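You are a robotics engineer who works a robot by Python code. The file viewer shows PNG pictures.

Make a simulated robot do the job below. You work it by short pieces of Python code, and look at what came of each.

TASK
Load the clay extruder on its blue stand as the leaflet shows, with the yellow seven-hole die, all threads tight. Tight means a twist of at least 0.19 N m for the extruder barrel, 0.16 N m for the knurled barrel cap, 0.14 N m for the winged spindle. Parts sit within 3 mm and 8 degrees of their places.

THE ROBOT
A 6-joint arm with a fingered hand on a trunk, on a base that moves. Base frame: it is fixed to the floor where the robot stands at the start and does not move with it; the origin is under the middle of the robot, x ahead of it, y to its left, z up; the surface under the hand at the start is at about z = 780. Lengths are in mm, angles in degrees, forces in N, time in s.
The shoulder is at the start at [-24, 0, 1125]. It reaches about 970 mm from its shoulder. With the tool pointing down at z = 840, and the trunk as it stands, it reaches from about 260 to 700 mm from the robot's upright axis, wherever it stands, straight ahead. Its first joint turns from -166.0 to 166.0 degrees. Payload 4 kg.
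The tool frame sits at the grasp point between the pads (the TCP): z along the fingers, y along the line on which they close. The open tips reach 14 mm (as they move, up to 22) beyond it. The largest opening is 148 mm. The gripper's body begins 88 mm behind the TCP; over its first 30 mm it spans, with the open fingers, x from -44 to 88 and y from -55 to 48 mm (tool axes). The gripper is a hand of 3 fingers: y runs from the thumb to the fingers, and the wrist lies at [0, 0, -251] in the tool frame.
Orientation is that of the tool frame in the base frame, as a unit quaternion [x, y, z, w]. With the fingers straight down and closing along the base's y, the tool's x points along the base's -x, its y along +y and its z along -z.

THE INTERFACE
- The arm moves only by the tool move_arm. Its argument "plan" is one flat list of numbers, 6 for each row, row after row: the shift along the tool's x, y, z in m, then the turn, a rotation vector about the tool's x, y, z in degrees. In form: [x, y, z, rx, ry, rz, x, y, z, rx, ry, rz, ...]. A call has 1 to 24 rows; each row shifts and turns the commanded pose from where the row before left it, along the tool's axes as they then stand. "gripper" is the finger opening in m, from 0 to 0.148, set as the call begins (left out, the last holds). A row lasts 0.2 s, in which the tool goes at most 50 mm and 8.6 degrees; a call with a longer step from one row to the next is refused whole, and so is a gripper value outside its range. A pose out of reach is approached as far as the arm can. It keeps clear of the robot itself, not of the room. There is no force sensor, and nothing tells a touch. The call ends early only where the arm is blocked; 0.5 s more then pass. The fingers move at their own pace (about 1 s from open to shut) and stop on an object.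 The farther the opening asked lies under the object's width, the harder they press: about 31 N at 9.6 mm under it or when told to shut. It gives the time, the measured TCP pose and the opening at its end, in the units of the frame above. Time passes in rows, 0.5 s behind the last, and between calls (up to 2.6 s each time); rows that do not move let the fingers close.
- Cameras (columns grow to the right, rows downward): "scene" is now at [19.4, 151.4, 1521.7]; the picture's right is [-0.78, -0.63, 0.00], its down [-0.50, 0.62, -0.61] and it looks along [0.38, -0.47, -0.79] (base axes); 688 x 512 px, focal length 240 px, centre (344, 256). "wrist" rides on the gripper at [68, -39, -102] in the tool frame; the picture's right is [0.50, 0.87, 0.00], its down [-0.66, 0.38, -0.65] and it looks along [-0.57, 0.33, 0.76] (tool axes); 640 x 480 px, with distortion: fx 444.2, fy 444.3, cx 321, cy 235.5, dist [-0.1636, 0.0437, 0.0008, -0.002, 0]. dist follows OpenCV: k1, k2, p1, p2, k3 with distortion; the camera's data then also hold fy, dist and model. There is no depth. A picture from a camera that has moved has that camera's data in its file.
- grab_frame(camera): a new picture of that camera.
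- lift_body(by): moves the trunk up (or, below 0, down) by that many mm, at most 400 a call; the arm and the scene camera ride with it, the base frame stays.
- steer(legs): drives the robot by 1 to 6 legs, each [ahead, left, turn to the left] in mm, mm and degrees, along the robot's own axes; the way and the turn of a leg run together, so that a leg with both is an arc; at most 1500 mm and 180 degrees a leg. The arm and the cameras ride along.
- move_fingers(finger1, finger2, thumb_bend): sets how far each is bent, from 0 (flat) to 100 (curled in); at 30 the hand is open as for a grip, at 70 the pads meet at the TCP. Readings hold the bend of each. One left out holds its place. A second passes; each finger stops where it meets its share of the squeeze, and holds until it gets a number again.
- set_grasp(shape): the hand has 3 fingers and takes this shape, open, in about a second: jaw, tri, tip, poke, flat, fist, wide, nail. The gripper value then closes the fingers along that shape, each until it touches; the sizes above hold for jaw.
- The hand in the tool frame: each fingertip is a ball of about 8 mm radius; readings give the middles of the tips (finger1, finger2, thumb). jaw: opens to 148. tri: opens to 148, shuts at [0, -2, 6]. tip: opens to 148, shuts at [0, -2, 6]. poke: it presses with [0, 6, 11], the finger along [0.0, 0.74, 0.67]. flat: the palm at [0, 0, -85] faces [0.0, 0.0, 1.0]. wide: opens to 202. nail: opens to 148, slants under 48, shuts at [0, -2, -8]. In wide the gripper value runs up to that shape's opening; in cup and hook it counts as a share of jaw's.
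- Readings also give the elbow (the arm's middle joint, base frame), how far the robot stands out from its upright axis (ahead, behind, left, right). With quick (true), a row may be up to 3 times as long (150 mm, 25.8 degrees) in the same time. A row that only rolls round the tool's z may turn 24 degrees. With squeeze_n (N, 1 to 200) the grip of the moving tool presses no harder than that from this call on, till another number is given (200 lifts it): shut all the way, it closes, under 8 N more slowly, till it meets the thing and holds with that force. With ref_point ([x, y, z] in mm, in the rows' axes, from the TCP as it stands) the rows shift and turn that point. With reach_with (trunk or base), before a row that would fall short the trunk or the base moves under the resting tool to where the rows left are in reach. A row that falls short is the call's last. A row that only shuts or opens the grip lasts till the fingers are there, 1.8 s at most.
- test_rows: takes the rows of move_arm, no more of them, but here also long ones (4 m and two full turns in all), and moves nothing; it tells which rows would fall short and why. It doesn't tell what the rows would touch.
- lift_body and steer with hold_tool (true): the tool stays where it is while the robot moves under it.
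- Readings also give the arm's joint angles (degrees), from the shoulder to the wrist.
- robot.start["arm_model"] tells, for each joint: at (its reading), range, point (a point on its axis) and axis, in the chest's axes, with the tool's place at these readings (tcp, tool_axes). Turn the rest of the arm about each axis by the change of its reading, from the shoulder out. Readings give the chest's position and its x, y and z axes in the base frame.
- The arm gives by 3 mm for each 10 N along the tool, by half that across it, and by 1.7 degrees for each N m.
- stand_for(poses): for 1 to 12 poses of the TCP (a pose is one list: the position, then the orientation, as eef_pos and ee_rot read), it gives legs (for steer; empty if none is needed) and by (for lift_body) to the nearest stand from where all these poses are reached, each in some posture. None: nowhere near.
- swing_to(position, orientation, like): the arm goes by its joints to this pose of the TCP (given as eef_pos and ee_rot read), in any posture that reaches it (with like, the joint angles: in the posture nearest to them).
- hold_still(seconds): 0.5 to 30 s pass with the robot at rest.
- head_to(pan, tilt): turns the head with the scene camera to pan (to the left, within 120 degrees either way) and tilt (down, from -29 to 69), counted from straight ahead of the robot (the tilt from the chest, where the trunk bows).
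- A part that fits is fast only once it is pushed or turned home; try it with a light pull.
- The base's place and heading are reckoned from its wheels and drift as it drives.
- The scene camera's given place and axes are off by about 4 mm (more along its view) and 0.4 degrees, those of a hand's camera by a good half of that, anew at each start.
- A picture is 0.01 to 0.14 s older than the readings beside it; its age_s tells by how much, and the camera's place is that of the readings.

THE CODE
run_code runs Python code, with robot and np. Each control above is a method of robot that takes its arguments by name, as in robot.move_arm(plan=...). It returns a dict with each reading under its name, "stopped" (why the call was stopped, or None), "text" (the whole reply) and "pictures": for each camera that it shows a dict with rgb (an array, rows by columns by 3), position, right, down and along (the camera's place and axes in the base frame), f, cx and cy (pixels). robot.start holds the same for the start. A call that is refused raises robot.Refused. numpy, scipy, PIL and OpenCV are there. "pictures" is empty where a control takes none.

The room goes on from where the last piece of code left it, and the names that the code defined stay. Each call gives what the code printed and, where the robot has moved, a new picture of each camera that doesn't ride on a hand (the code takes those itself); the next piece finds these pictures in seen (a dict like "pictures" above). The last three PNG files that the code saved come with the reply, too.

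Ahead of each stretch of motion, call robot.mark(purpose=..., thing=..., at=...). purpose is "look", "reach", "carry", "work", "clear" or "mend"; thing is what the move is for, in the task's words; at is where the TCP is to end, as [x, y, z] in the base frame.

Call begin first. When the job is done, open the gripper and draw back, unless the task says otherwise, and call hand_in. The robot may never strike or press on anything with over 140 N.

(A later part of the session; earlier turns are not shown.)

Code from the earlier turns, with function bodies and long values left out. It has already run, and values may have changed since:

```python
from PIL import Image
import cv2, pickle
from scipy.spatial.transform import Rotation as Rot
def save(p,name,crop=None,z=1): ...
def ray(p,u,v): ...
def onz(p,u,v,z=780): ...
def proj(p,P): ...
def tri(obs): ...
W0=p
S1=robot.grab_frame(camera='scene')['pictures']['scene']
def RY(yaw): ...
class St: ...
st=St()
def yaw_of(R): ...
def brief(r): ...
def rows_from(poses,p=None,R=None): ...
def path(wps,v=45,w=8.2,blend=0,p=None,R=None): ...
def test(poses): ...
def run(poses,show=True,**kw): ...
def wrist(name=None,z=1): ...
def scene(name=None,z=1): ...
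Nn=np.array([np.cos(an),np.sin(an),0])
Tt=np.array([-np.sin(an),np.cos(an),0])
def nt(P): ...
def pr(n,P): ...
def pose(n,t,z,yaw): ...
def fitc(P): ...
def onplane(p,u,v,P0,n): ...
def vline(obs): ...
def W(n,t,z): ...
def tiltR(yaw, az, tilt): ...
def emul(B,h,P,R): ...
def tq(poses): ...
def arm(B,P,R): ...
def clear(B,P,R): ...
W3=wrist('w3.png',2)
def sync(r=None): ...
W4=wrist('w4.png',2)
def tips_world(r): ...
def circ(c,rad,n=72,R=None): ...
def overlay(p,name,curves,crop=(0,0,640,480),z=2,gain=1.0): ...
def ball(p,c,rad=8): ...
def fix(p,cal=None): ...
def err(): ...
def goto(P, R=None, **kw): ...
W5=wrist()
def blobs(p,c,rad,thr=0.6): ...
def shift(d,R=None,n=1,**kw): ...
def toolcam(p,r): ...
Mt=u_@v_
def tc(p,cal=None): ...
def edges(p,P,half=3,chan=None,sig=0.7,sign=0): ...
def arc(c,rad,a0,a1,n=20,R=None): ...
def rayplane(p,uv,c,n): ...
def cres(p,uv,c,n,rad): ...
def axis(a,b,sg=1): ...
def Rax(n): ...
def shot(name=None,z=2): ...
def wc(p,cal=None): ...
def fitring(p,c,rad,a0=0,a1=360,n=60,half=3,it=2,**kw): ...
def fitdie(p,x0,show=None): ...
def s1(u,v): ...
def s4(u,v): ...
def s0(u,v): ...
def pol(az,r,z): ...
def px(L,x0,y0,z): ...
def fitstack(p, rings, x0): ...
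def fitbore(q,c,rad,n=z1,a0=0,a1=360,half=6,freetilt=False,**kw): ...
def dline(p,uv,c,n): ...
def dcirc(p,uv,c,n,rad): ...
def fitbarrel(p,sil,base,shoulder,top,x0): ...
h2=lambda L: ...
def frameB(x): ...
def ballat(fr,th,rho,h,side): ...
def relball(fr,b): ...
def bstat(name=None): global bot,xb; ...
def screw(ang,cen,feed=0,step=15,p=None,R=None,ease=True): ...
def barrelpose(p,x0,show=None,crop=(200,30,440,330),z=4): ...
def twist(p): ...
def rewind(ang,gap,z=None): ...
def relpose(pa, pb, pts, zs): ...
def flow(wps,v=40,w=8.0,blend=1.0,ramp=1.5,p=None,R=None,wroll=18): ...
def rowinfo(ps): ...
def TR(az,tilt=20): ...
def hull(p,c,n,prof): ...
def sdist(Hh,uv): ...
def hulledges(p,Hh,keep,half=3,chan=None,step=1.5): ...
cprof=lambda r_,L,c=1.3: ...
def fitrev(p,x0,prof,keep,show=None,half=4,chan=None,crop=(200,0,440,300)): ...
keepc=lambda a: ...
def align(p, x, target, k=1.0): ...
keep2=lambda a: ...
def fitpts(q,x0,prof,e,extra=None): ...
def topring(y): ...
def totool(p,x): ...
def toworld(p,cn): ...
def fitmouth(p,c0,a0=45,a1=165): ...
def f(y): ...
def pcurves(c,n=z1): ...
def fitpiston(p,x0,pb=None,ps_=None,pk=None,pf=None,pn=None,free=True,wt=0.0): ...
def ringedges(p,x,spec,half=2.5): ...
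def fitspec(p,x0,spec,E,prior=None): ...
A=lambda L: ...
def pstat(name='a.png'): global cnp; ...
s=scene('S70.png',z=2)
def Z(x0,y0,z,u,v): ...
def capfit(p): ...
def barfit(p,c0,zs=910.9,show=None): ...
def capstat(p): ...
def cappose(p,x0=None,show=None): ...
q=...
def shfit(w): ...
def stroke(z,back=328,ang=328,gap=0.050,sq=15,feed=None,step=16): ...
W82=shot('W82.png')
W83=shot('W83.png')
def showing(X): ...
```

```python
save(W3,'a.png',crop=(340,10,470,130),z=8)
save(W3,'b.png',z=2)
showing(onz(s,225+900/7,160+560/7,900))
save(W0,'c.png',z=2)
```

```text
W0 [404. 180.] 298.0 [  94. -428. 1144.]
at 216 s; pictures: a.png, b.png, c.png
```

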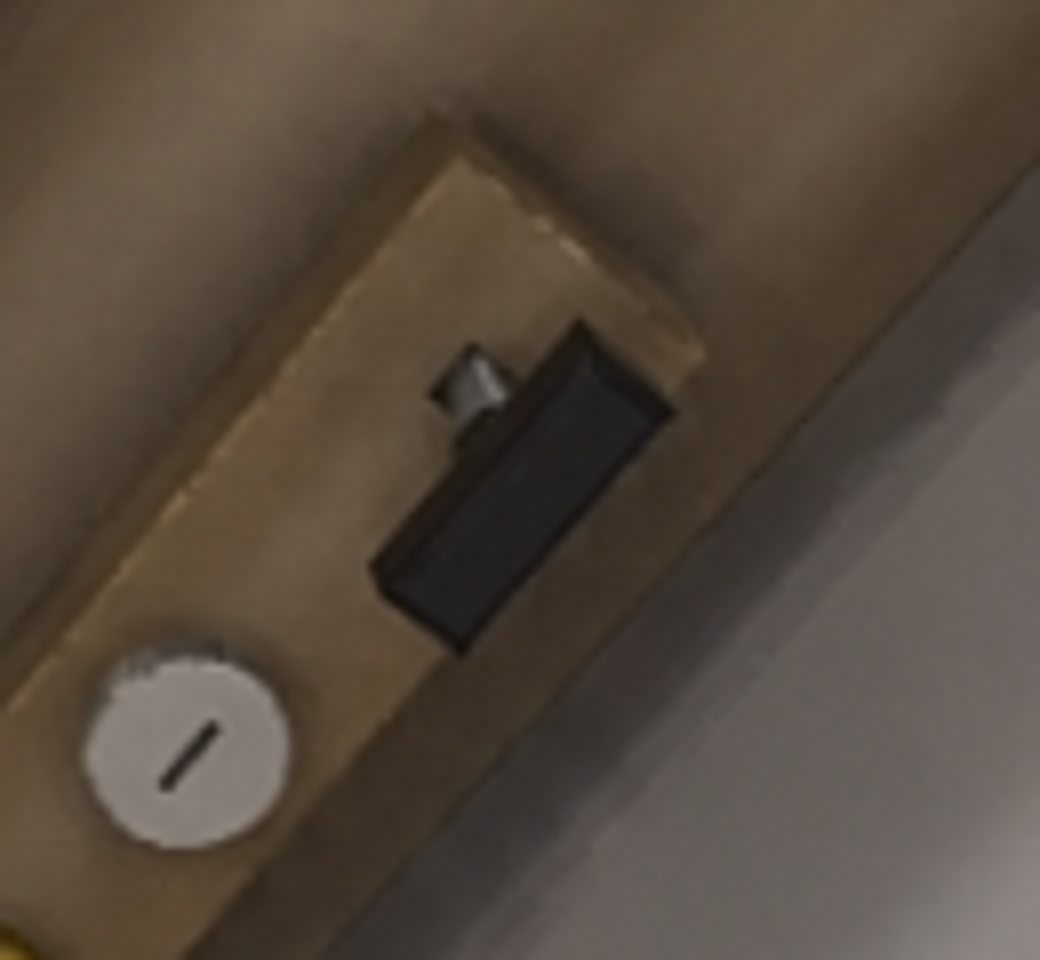

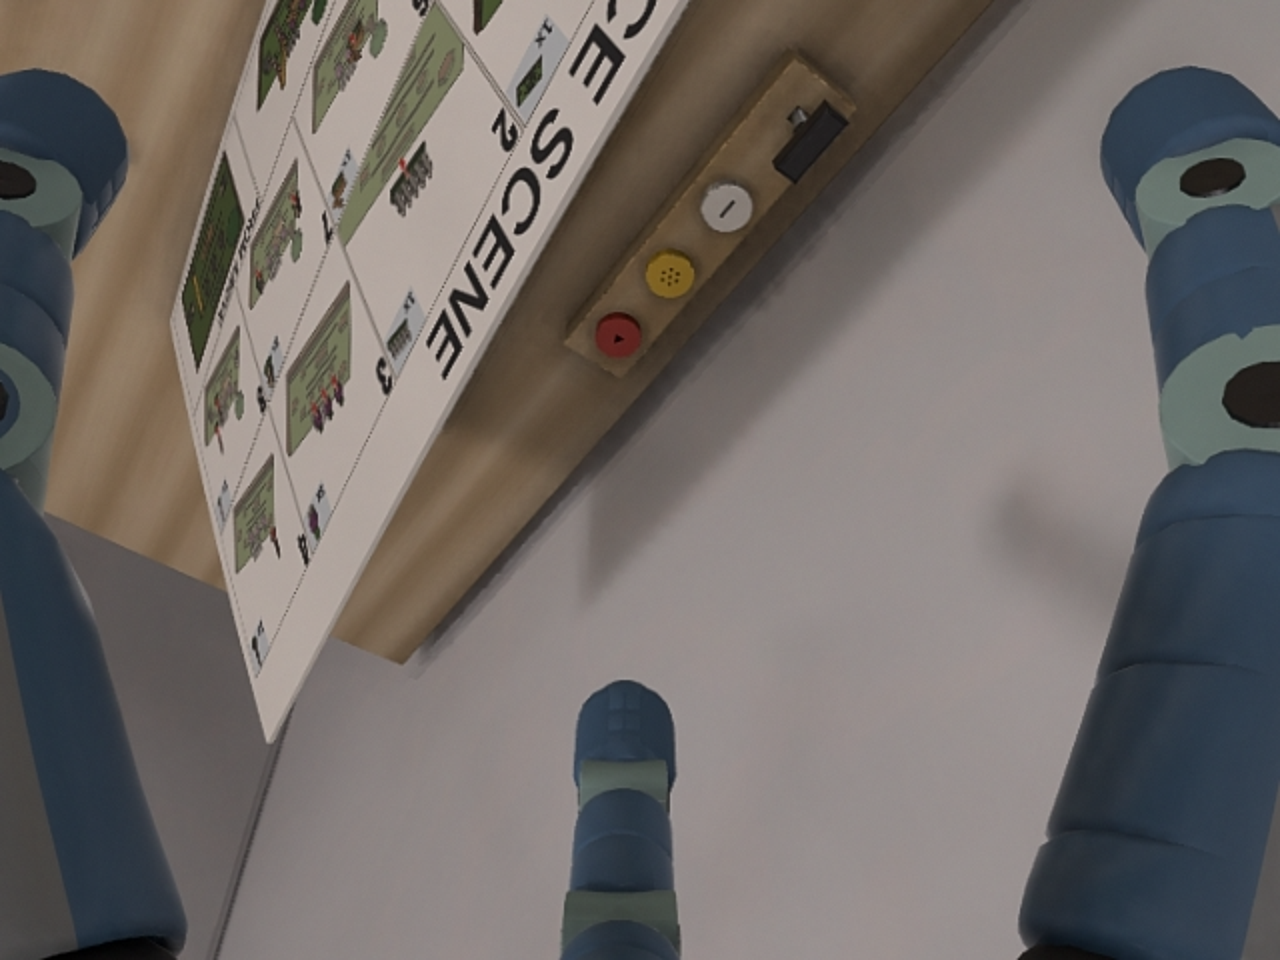

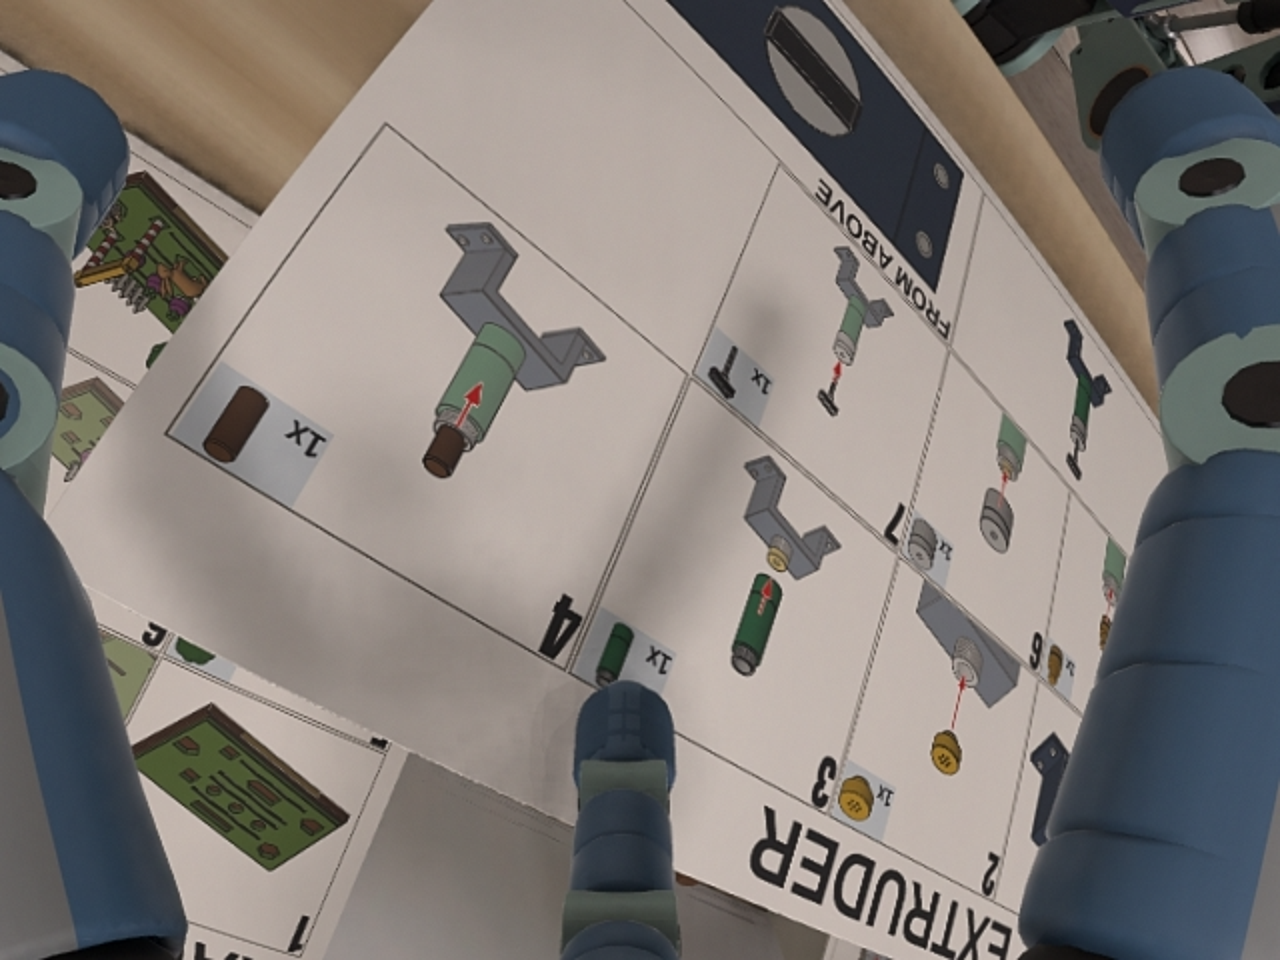

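```python
K=np.array([[W0['f'],0,W0['cx']],[0,W0['fy'],W0['cy']],[0,0,1]]); D=np.array(W0['dist'],float)
src=np.array([(897,550),(692,378),(780,163),(950,348)],float)/2-0.5   # cell 7: top-left, top-right, bottom-right, bottom-left
un=cv2.undistortPoints(src[:,None,:],K,D)[:,0]
# metric shape of the cell from the two vanishing directions
H=cv2.getPerspectiveTransform(np.float32([[0,0],[1,0],[1,1],[0,1]]),np.float32(un))
asp=np.linalg.norm(H[:,1])/np.linalg.norm(H[:,0]); print(asp,H[:,0]@H[:,1]/np.linalg.norm(H[:,0])/np.linalg.norm(H[:,1]))
def rect(u0,u1,v0,v1,sc,name):
    U,V=np.meshgrid(np.arange(u0,u1,1/sc),np.arange(v0,v1,1/sc/asp))
    P=np.stack([U,V,np.ones_like(U)],-1)@H.T; P=P/P[...,2:]
    uv=cv2.projectPoints(P.reshape(-1,3),np.zeros(3),np.zeros(3),K,D)[0].reshape(*U.shape,2).astype(np.float32)
    Image.fromarray(cv2.remap(W0['rgb'],uv[...,0],uv[...,1],cv2.INTER_CUBIC)).save(name)
rect(0,1,0,1,900,'a.png'); rect(-1.5,1.8,0.95,2.0,420,'b.png')
q=wc(W3)
for z in (840,850,860):
    C=np.array([onz(q,*Z(340,10,8,*u),z=z) for u in [(595,342),(676,410),(461,657),(382,592)]]); print(z,C.mean(0),np.linalg.norm(C[0]-C[1]),np.linalg.norm(C[1]-C[2]),np.degrees(np.arctan2(*(C[1]-C[2])[1::-1])))
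print('hole',[onz(q,*Z(340,10,8,*u),z=804) for u in [(475,343),(430,395),(516,380)]])
```

```text
0.8414791248846997 -0.0007398669164859072
Traceback (most recent call last):
  File "code130", line 13, in <module>
    q=wc(W3)
  File "code30", line 9, in wc
    q=dict(p); q['position']=p['tcp']+p['R'].apply([68,-39,-102.]); return fix(q,cal)
                             ~^^^^^^^
KeyError: 'tcp'
at 216 s; pictures: a.png, b.png
```

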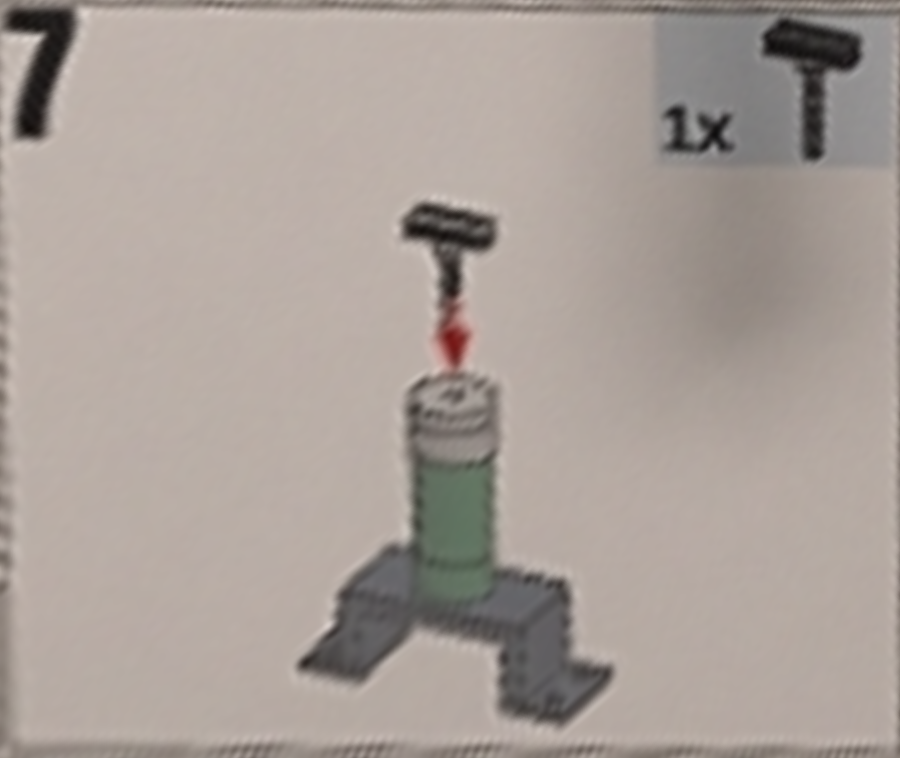

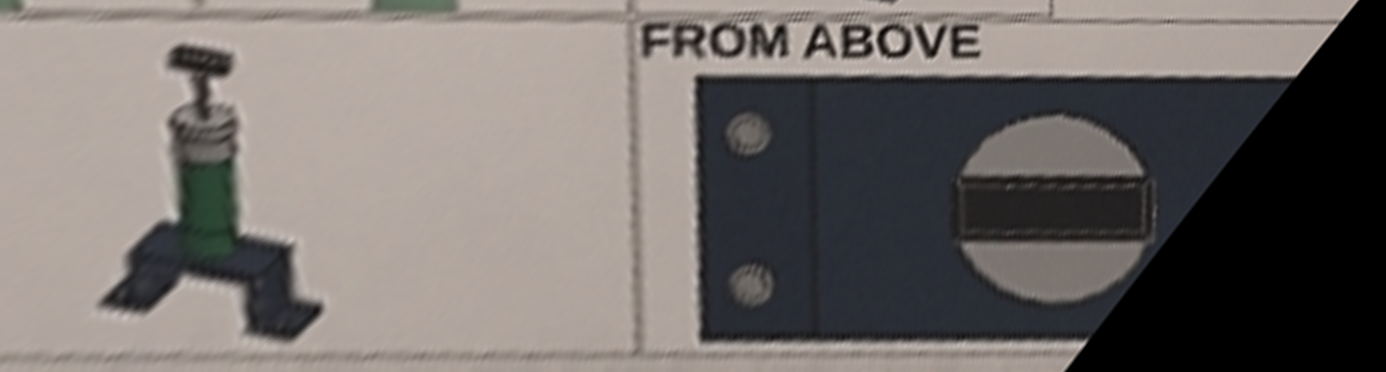

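```python
q=fix(W3)
for z in (840,850,860):
    C=np.array([onz(q,*Z(340,10,8,*u),z=z) for u in [(595,342),(676,410),(461,657),(382,592)]]); print(z,C.mean(0),np.linalg.norm(C[0]-C[1]),np.linalg.norm(C[1]-C[2]),np.degrees(np.arctan2(*(C[1]-C[2])[1::-1])))
Hh=np.array([onz(q,*Z(340,10,8,*u),z=804) for u in [(475,343),(430,395),(516,380)]]); print('hole',Hh,(Hh[1]+Hh[2])/2,((Hh[1]+Hh[2])/2)@Nn)
print('die',onz(q,670/2-.5,274/2-.5,812),onz(q,670/2-.5,274/2-.5,812)@Nn)
for k in ['W4','W4b','W5','W6','W7']:
    w=globals()[k]; M=np.c_[w['right'],w['down'],w['along']]; R=Rot.from_matrix(M@Mt); pc=np.array(w['position'])-R.apply([68,-39,-102.]); print(k,pc,pc@Nn,yaw_of(R))
print('table edge',[onz(q,u/2,v/2,781)@Nn for u,v in [(405,662),(600,440),(990,0)]])
save(W4,'a.png',z=2); save(W5,'b.png',z=2)
```

```text
840 [ 589.7  -490.26  840.  ] 13.710006416661042 40.54830404929466 74.53033947599685
850 [ 586.6 -487.5  850. ] 13.390724662483024 39.60400590293753 74.530339475997
860 [ 583.51 -484.75  860.  ] 13.07144290830524 38.65970775658047 74.53033947599683
hole [[ 584.84 -482.99  804.  ]
 [ 582.29 -491.55  804.  ]
 [ 592.06 -485.5   804.  ]] [ 587.18 -488.52  804.  ] 694.7230650840994
die [ 555.76 -596.13  812.  ] 692.6184962770773
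W4 [ 549.9  -597.98  900.3 ] 687.4510448717837 -104.73156236521568
W4b [ 549.9  -597.98  900.3 ] 687.4510448717837 -104.73156236521568
W5 [ 557.37 -597.22  838.61] 694.4575729546141 -104.62456352599104
W6 [ 558.44 -593.9   819.39] 694.6180347602563 -104.74261870509103
W7 [ 558.12 -594.87  819.15] 694.566372833854 -104.61015232784028
table edge [np.float64(738.9693821167281), np.float64(741.4067066353387), np.float64(742.8573352190558)]
at 216 s; pictures: a.png, b.png
```

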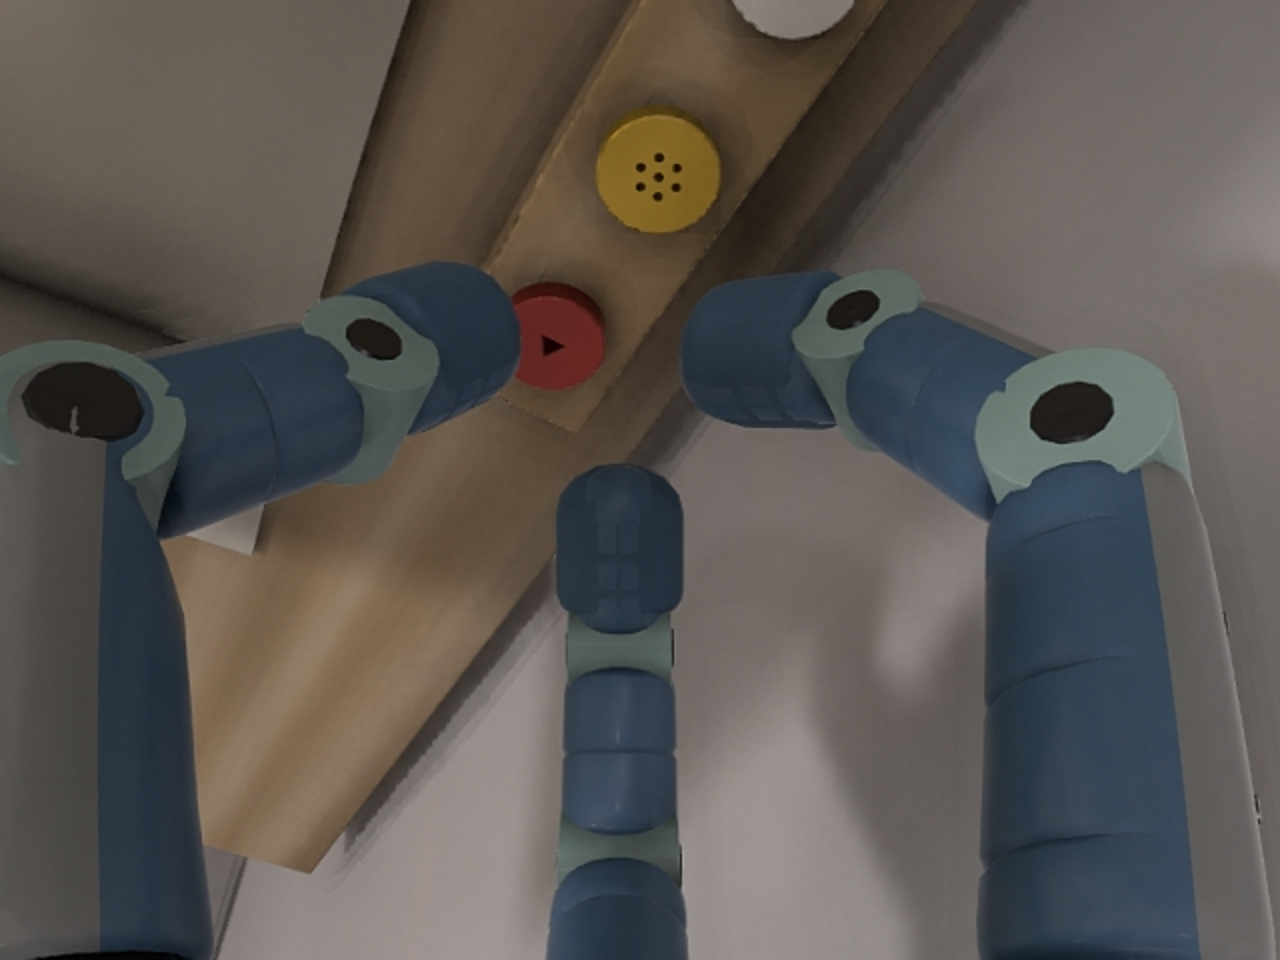

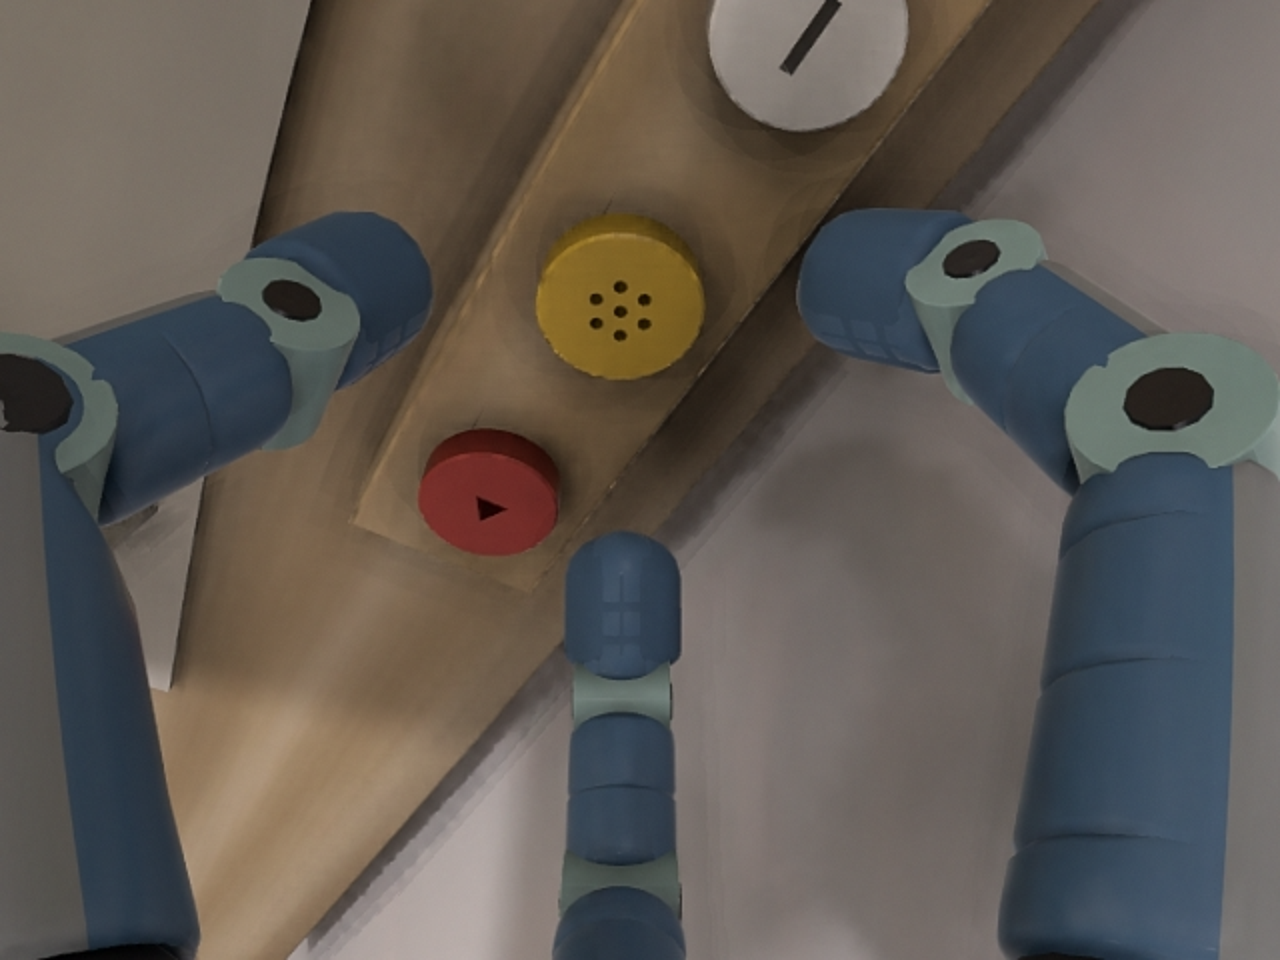

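```python
def vline(q,pts):
    o=np.array(q['position'])[:2]; ds=[ray(q,*u)[1][:2] for u in pts]; ds=[d/np.linalg.norm(d) for d in ds]; print(o,[round(np.degrees(np.arctan2(d[1],d[0])),2) for d in ds]); d=np.mean(ds,0); return o,d/np.linalg.norm(d)
save(W3,'a.png',crop=(80,330,200,480),z=6)
save(s,'b.png',crop=(470,0,610,170),z=6)
save(S1,'c.png',z=2)
```

```text
at 216 s; pictures: a.png, b.png, c.png
```

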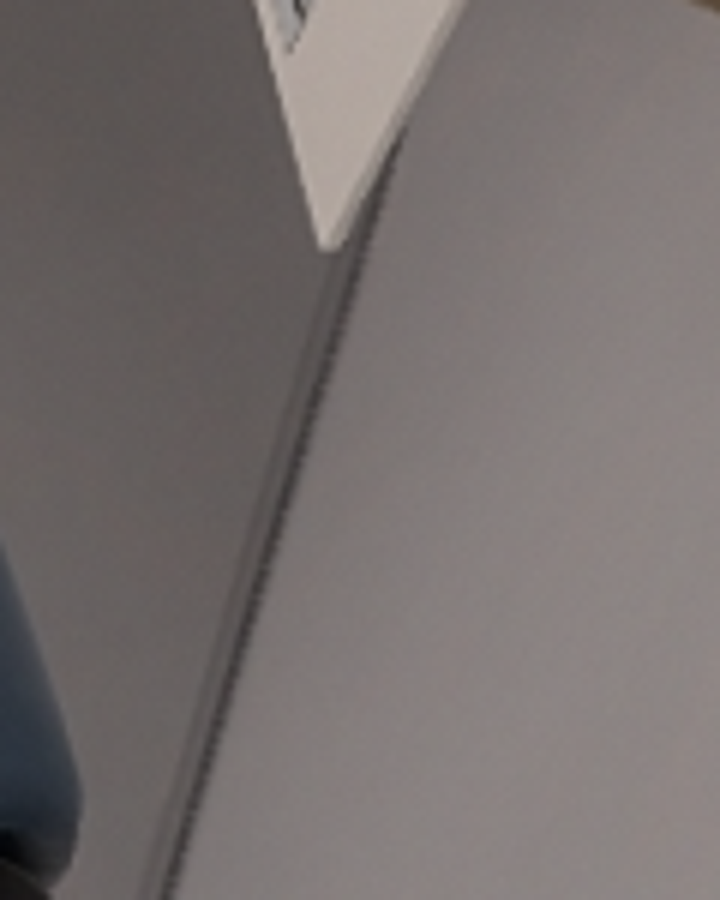

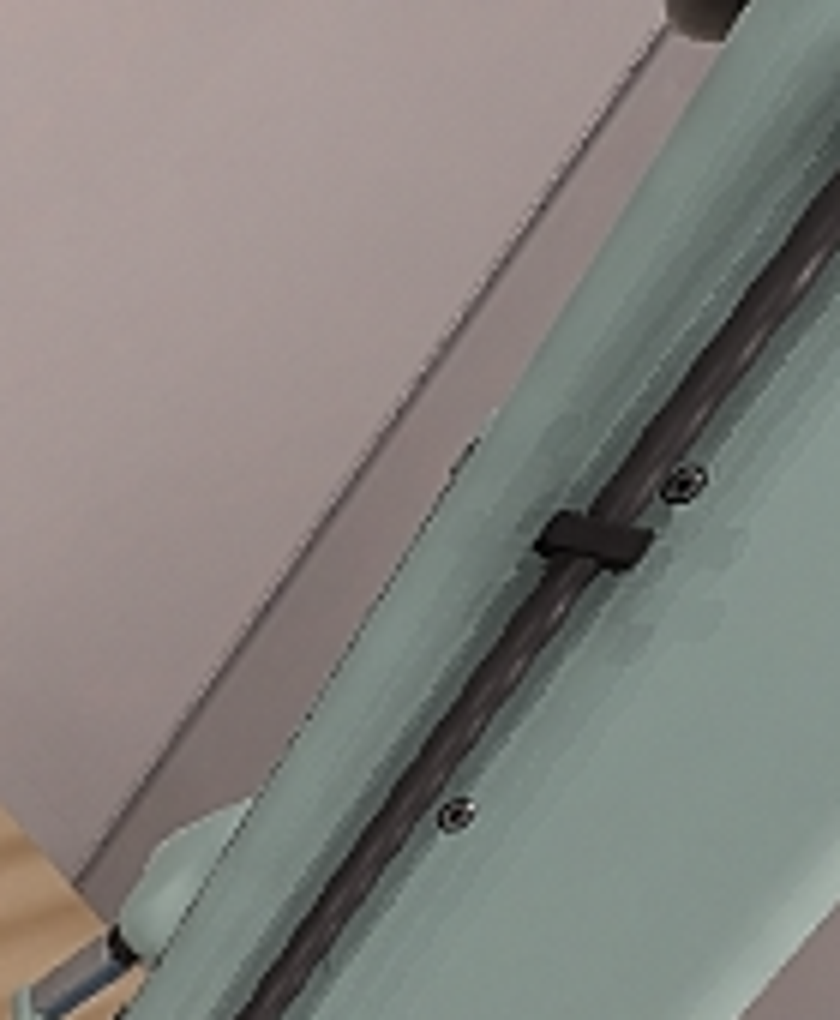

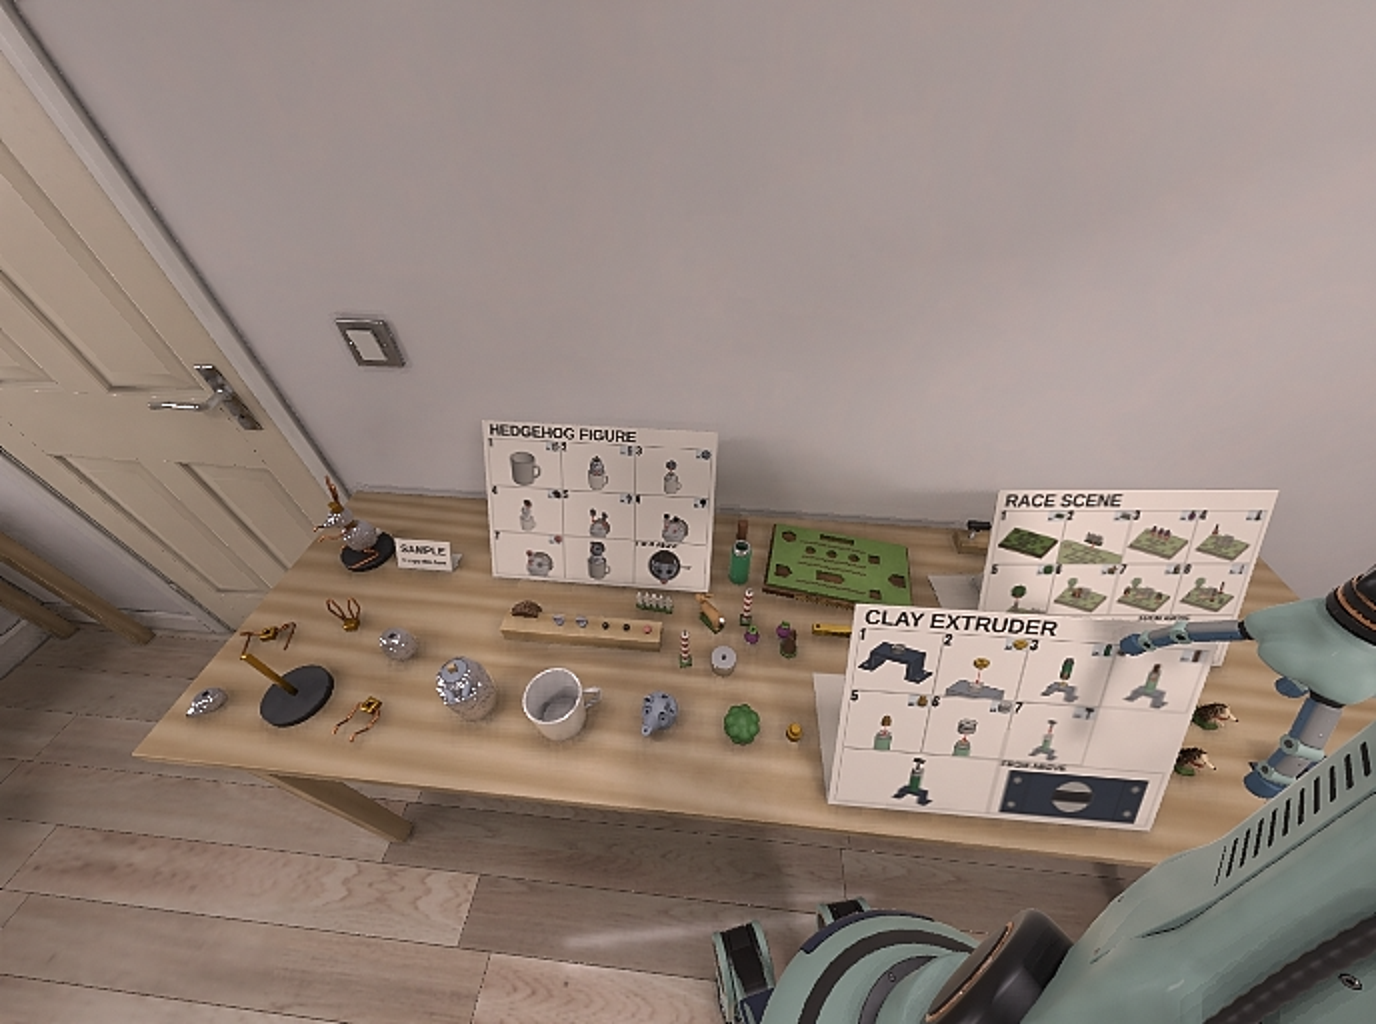

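```python
o1,d1=vline(fix(W3),[Z(80,330,6,400,140),Z(80,330,6,168,895)])
o2,d2=vline(s,[Z(470,0,6,665,30),Z(470,0,6,82,885)])
o3,d3=vline(fix(W4),[(243/2-.5,862/2-.5),(216/2-.5,958/2-.5)])
for (oa,da),(ob,db) in [((o1,d1),(o2,d2)),((o3,d3),(o2,d2)),((o1,d1),(o3,d3))]:
    k=np.linalg.solve(np.c_[da,-db],ob-oa); X=oa+k[0]*da; print(X,X@Nn[:2],X@Tt[:2])
# light switch and baseboard on the same wall
print(onz(S1,150/2,632/2,0)@Nn)
```

```text
[ 456.82 -371.97] [np.float64(-95.2), np.float64(-95.19)]
[  9.7 -98.8] [np.float64(-76.5), np.float64(-76.63)]
[ 532.5  -521.62] [np.float64(-100.3), np.float64(-100.19)]
[  351.56 -1529.62] 740.3055569172449 -1383.9302701049394
[  350.84 -1526.63] 738.8359156776528 -1381.2389390038068
[  352.82 -1515.68] 737.8746121469366 -1370.1500965691944
739.5897118460339
at 216 s; pictures: none, as the robot has not moved
```

```python
robot.mark(purpose='clear',thing='knurled barrel cap',at=[90,-705,990])
r=run([(st.p,st.R)],gripper=0.052)
W84=shot('W84.png'); print(twist(W83),twist(W84)); print(cappose(W84,x0=[88.3,-706,940,0,0]))
sp=np.array([586.8,-487.8,849.])
Rsp=tiltR(-105.3,-15.2,3); print(Rsp.apply([0,0,1]),Rsp.apply([0,1,0]))
wps=[([90,-705,985],st.R,25),([200,-680,1085],RY(-165)),([400,-590,1128],RY(-128)),([545,-497,1128],Rsp),([582,-487,1040],Rsp,40),([586,-487.6,960],Rsp,32)]
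ps=flow(wps,v=46,w=8.0,wroll=8.0,ramp=1.5); print(rowinfo(ps)); r=test(ps)
```

```text
t 217.4 pos [88.6, -706.4, 930.8] yaw 169.1 z [-0.002, 0.002, -1.0] gap 53.9 stop None
   cmd [  90.6 -705.2  932.2] err [-2.  -1.2 -1.4] roterr [0.13 0.1  0.09] J [75.5, 26.7, 0.0, 114.6, 12.0, 37.6, 15.8] tips [[30.7, 16.9, 4.8], [-28.7, 16.9, 7.0], [-0.1, -33.8, 5.4]]
1.06 0.13
(array([  87.77, -705.44,  940.4 ,   -0.96,   -0.41]), array([  88.25, -705.23,  911.4 ]), np.float64(0.07819907147544214))
[ 0.05 -0.01 -1.  ] [ 0.96 -0.26  0.05]
(21, array([ 8., 24., 28., 38., 44., 43., 43., 44., 44., 44., 44., 44., 44.,
       44., 39., 34., 37., 35., 32., 31., 10.]), array([ 0. ,  0. , -1. , -7.6, -7.6, -7.6, -7.4, -7.3, -7.3, -7.3, -7.3,
       -6.3, -5.8, -5.8, -5.8, -1.3,  0. ,  0. ,  0. ,  0. ,  0. ]), array([0. , 0. , 0. , 0. , 0. , 0. , 0. , 0. , 0. , 0. , 0. , 0.5, 0.8,
       0.8, 0.8, 0.2, 0. , 0. , 0. , 0. , 0. ]))
every row is in reach
fingertips at the last pose, as now bent (base frame): [[609.0, -464.0, 955.0], [593.0, -521.0, 954.0], [552.0, -480.0, 951.0]]
at 217 s; pictures: scene, W84.png
```

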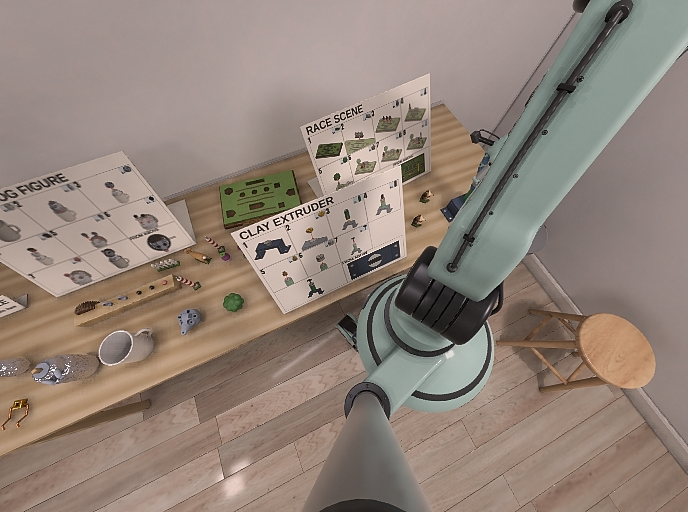

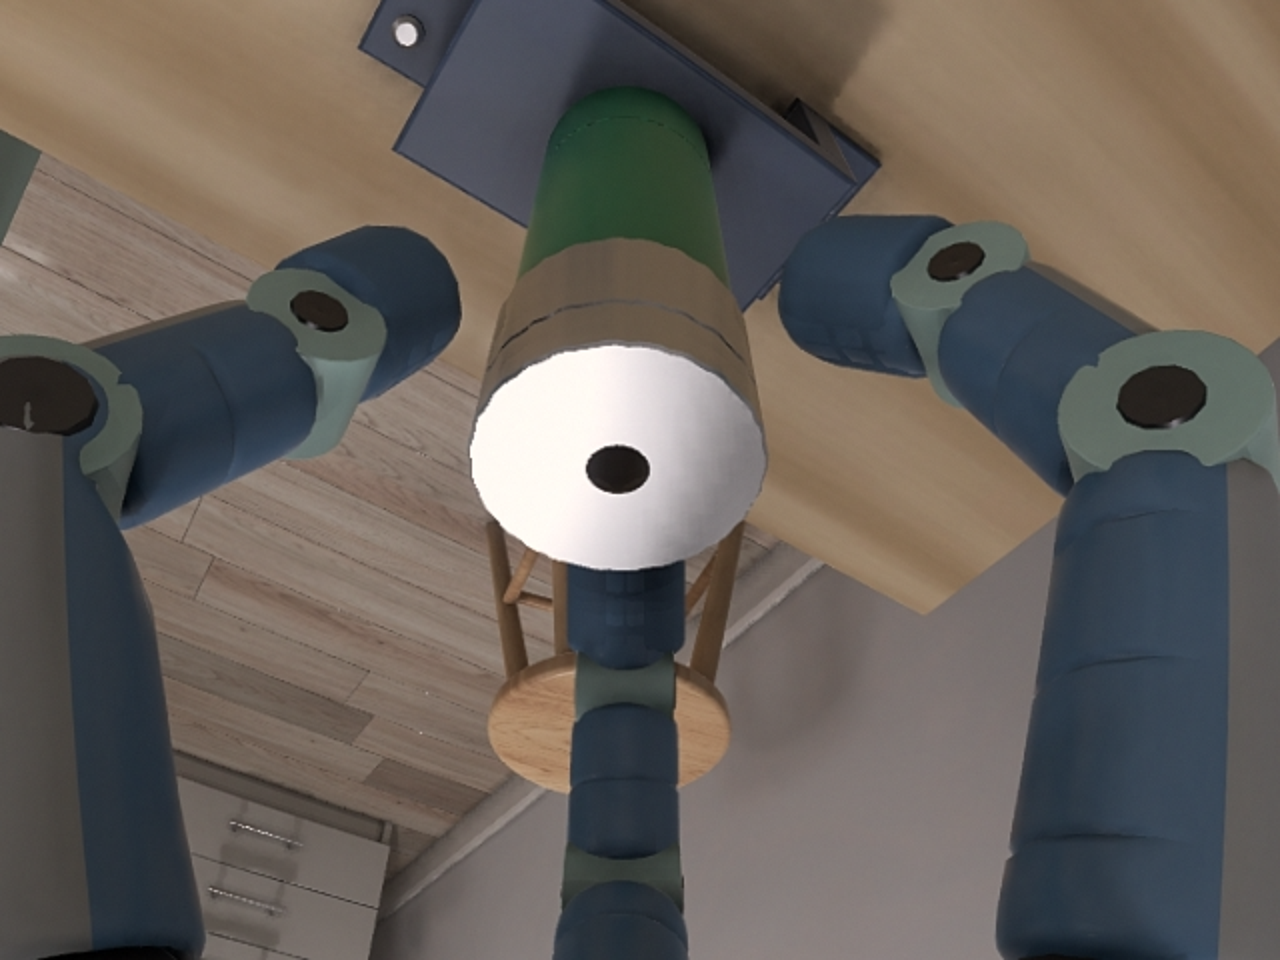

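```python
robot.mark(purpose='reach',thing='winged spindle',at=[590,-489,849])
wps=[([90,-705,985],st.R,25),([200,-680,1085],RY(-165)),([400,-590,1128],RY(-128)),([545,-497,1125],Rsp),([578,-486,1040],Rsp,40),([580,-486,975],Rsp,32)]
ps=flow(wps,v=46,w=8.0,wroll=8.0,ramp=1.5); print(rowinfo(ps))
r=run(ps)
W85=shot('W85.png')
```

```text
(20, array([ 8., 25., 29., 39., 45., 44., 44., 45., 45., 45., 45., 45., 45.,
       45., 37., 35., 38., 34., 32., 10.]), array([ 0. ,  0. , -1.4, -7.8, -7.8, -7.8, -7.5, -7.5, -7.5, -7.5, -7.5,
       -6.1, -5.9, -5.9, -5.5,  0. ,  0. ,  0. ,  0. ,  0. ]), array([0. , 0. , 0. , 0. , 0. , 0. , 0. , 0. , 0. , 0. , 0. , 0.7, 0.8,
       0.8, 0.7, 0. , 0. , 0. , 0. , 0. ]))
t 221.8 pos [579.8, -487.9, 974.8] yaw -105.5 z [0.052, -0.016, -0.999] gap 53.6 stop None
   cmd [ 580. -486.  975.] err [-0.2 -1.9 -0.2] roterr [-0.1  -0.09 -0.23] J [19.9, 41.7, 0.0, 67.3, 3.2, 60.9, -5.8] tips [[30.7, 16.9, 4.8], [-28.7, 16.9, 7.0], [-0.1, -33.8, 5.4]]
at 222 s; pictures: scene, W85.png
```

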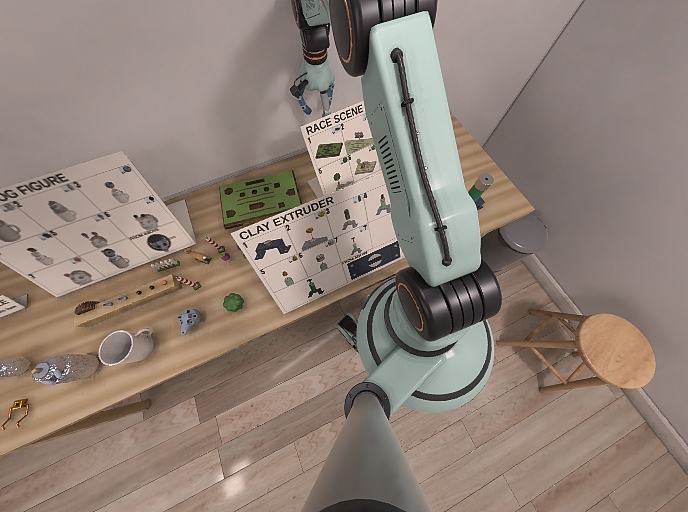

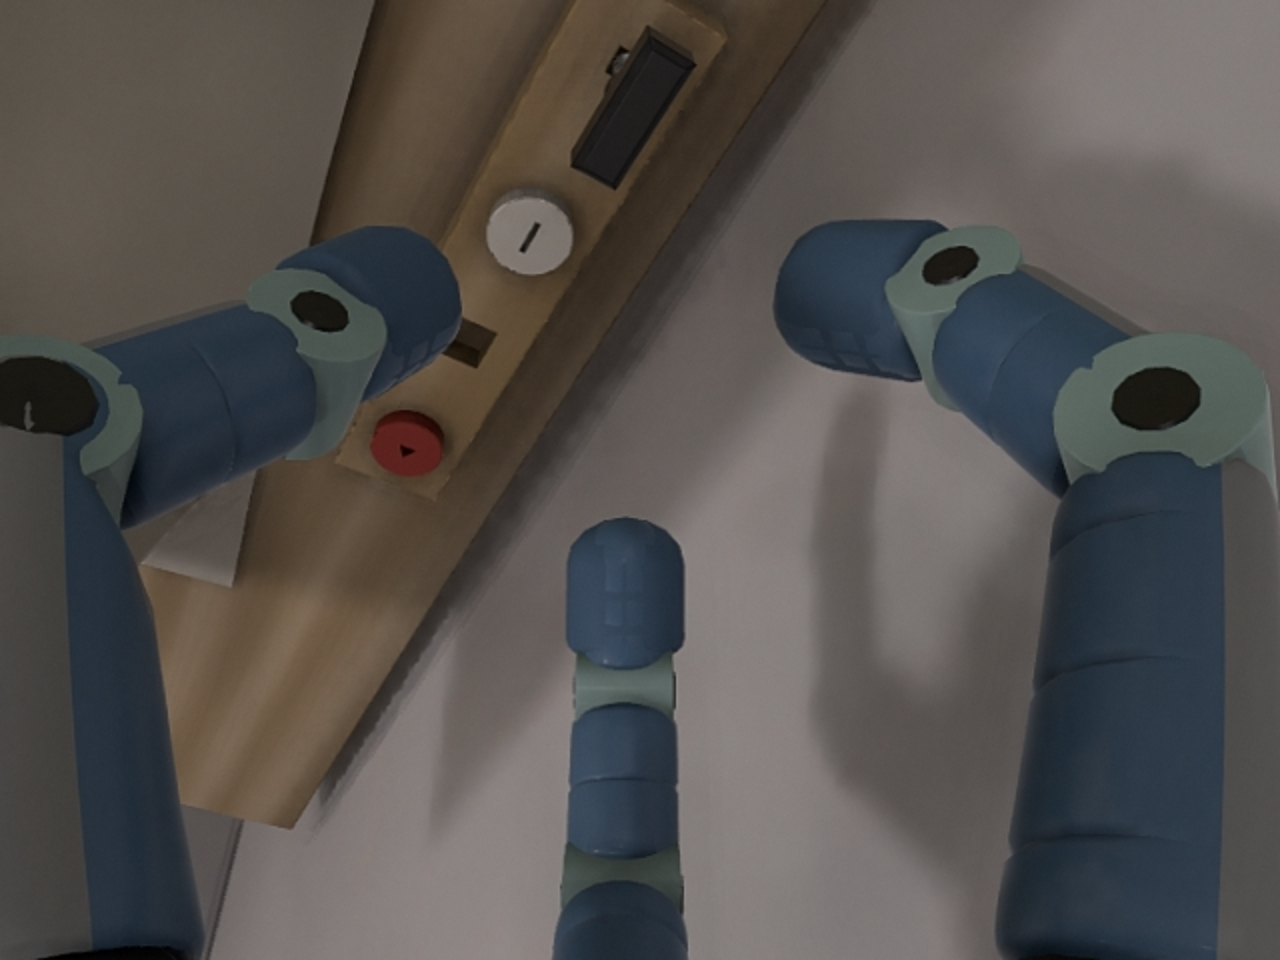

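```python
def zoom(p,name,crop,z,gain=1.0,gam=1.0):
    rgb=np.clip(255*(p['rgb'].astype(float)*gain/255)**gam,0,255).astype(np.uint8)
    im=Image.fromarray(rgb).crop(crop); im.resize((int(im.width*z),int(im.height*z)),Image.BICUBIC).save(name)
zoom(W85,'a.png',(270,0,370,110),10,1.6,0.7)
```

```text
at 222 s; pictures: a.png
```

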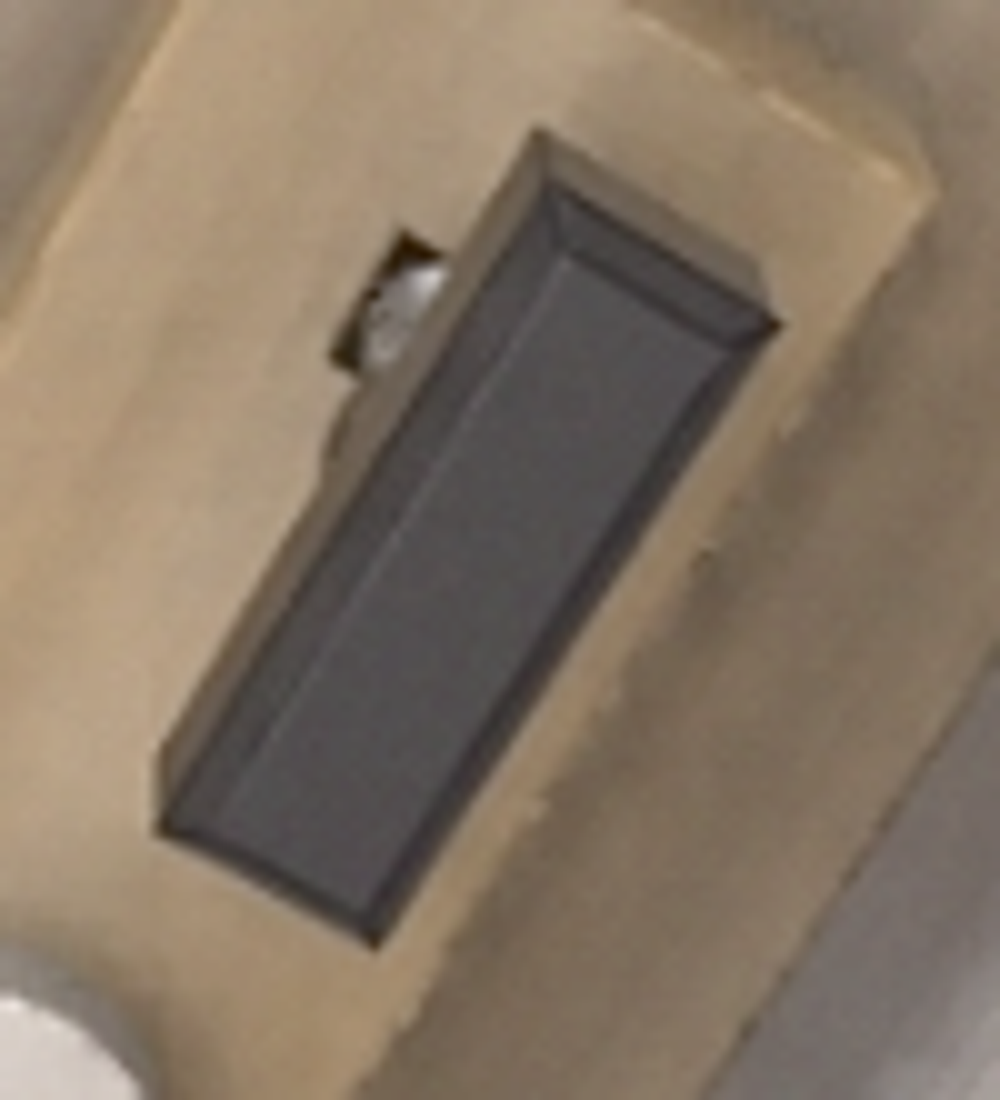

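```python
q=wc(W85)
up=[(548,185),(782,322),(377,950),(160,830)]
for z in (835,840,845,850):
    C=np.array([onz(q,*Z(270,0,10,*u),z=z) for u in up]); print(z,C.mean(0),np.linalg.norm(C[0]-C[1]),np.linalg.norm(C[1]-C[2]),np.linalg.norm(C[0]-C[3]),np.degrees(np.arctan2(*(C[1]-C[2]+C[0]-C[3])[1::-1])))
Hh=np.array([onz(q,*Z(270,0,10,*u),z=804) for u in [(405,230),(330,357)]]); sd=np.linalg.norm(Hh[0]-Hh[1]); hc=Hh.mean(0)+Nn*sd/2; print('hole',Hh,sd,hc)
for z in (840,845):
    A=onz(q,*Z(270,0,10,548,185),z=z); Dd=onz(q,*Z(270,0,10,160,830),z=z)
    for P_,u in ((A,(540,125)),(Dd,(160,752))):
        hs=np.arange(0,25,.1); e=[np.linalg.norm(proj(q,P_-[0,0,h])[0]-Z(270,0,10,*u)) for h in hs]; print(z,'side height',hs[np.argmin(e)],min(e))
print('white die',fitring(q,onz(q,530/2,238/2,812),13.5,half=4)[:3], 'W5', fitring(fix(W5),onz(fix(W5),620/2,311/2,812),13,half=4)[:3])
```

```text
835 [ 587.76 -491.61  835.  ] 14.444858220553892 42.21748772192363 41.760128533817195 73.0255660106695
840 [ 587.14 -489.89  840.  ] 14.143563418574015 41.33690382078388 40.889084355664735 73.02556601066951
845 [ 586.52 -488.16  845.  ] 13.842268616594215 40.45631991964422 40.01804017751229 73.02556601066948
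850 [ 585.9  -486.44  850.  ] 13.540973814614322 39.57573601850453 39.14699599935989 73.02556601066951
hole [[ 583.16 -481.98  804.  ]
 [ 580.6  -490.46  804.  ]] 8.848661295972368 [ 586.15 -487.38  804.  ]
840 side height 11.5 0.3479938524484285
840 side height 11.200000000000001 0.3467481583533147
845 side height 11.200000000000001 0.34788582311311445
845 side height 10.9 0.34754718860977624
white die (array([ 568.13, -546.16,  812.  ]), np.float64(13.961639739021702), np.float64(0.07833894772724914)) W5 (array([ 555.94, -594.45,  812.  ]), np.float64(13.960065032087428), np.float64(0.05993379554799372))
at 222 s; pictures: none, as the robot has not moved
```

```python
Rsp=tiltR(-106.8,-16,3)
ps=flow([([588.0,-487.0,910],Rsp,28),([589.0,-487.2,876],Rsp,18)],ramp=1.5); print(rowinfo(ps))
r=run(ps,gripper=0.042)
W86=shot('W86.png'); zoom(W86,'a.png',(220,60,420,280),5,1.6,0.7)
```

```text
(6, array([ 8., 25., 24., 20., 17.,  5.]), array([0.2, 0.6, 0.6, 0.1, 0. , 0. ]), array([0., 0., 0., 0., 0., 0.]))
t 223.5 pos [588.1, -488.8, 874.8] yaw -106.8 z [0.048, -0.014, -0.999] gap 41.9 stop None
   cmd [ 589.  -487.2  876. ] err [-0.9 -1.6 -1.2] roterr [ 0.01  0.14 -0.03] J [19.3, 51.0, 0.0, 66.5, 3.4, 52.6, -4.4] tips [[24.9, 15.4, 5.9], [-24.6, 15.3, 5.7], [0.6, -28.7, 6.3]]
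at 223 s; pictures: scene, W86.png, a.png
```

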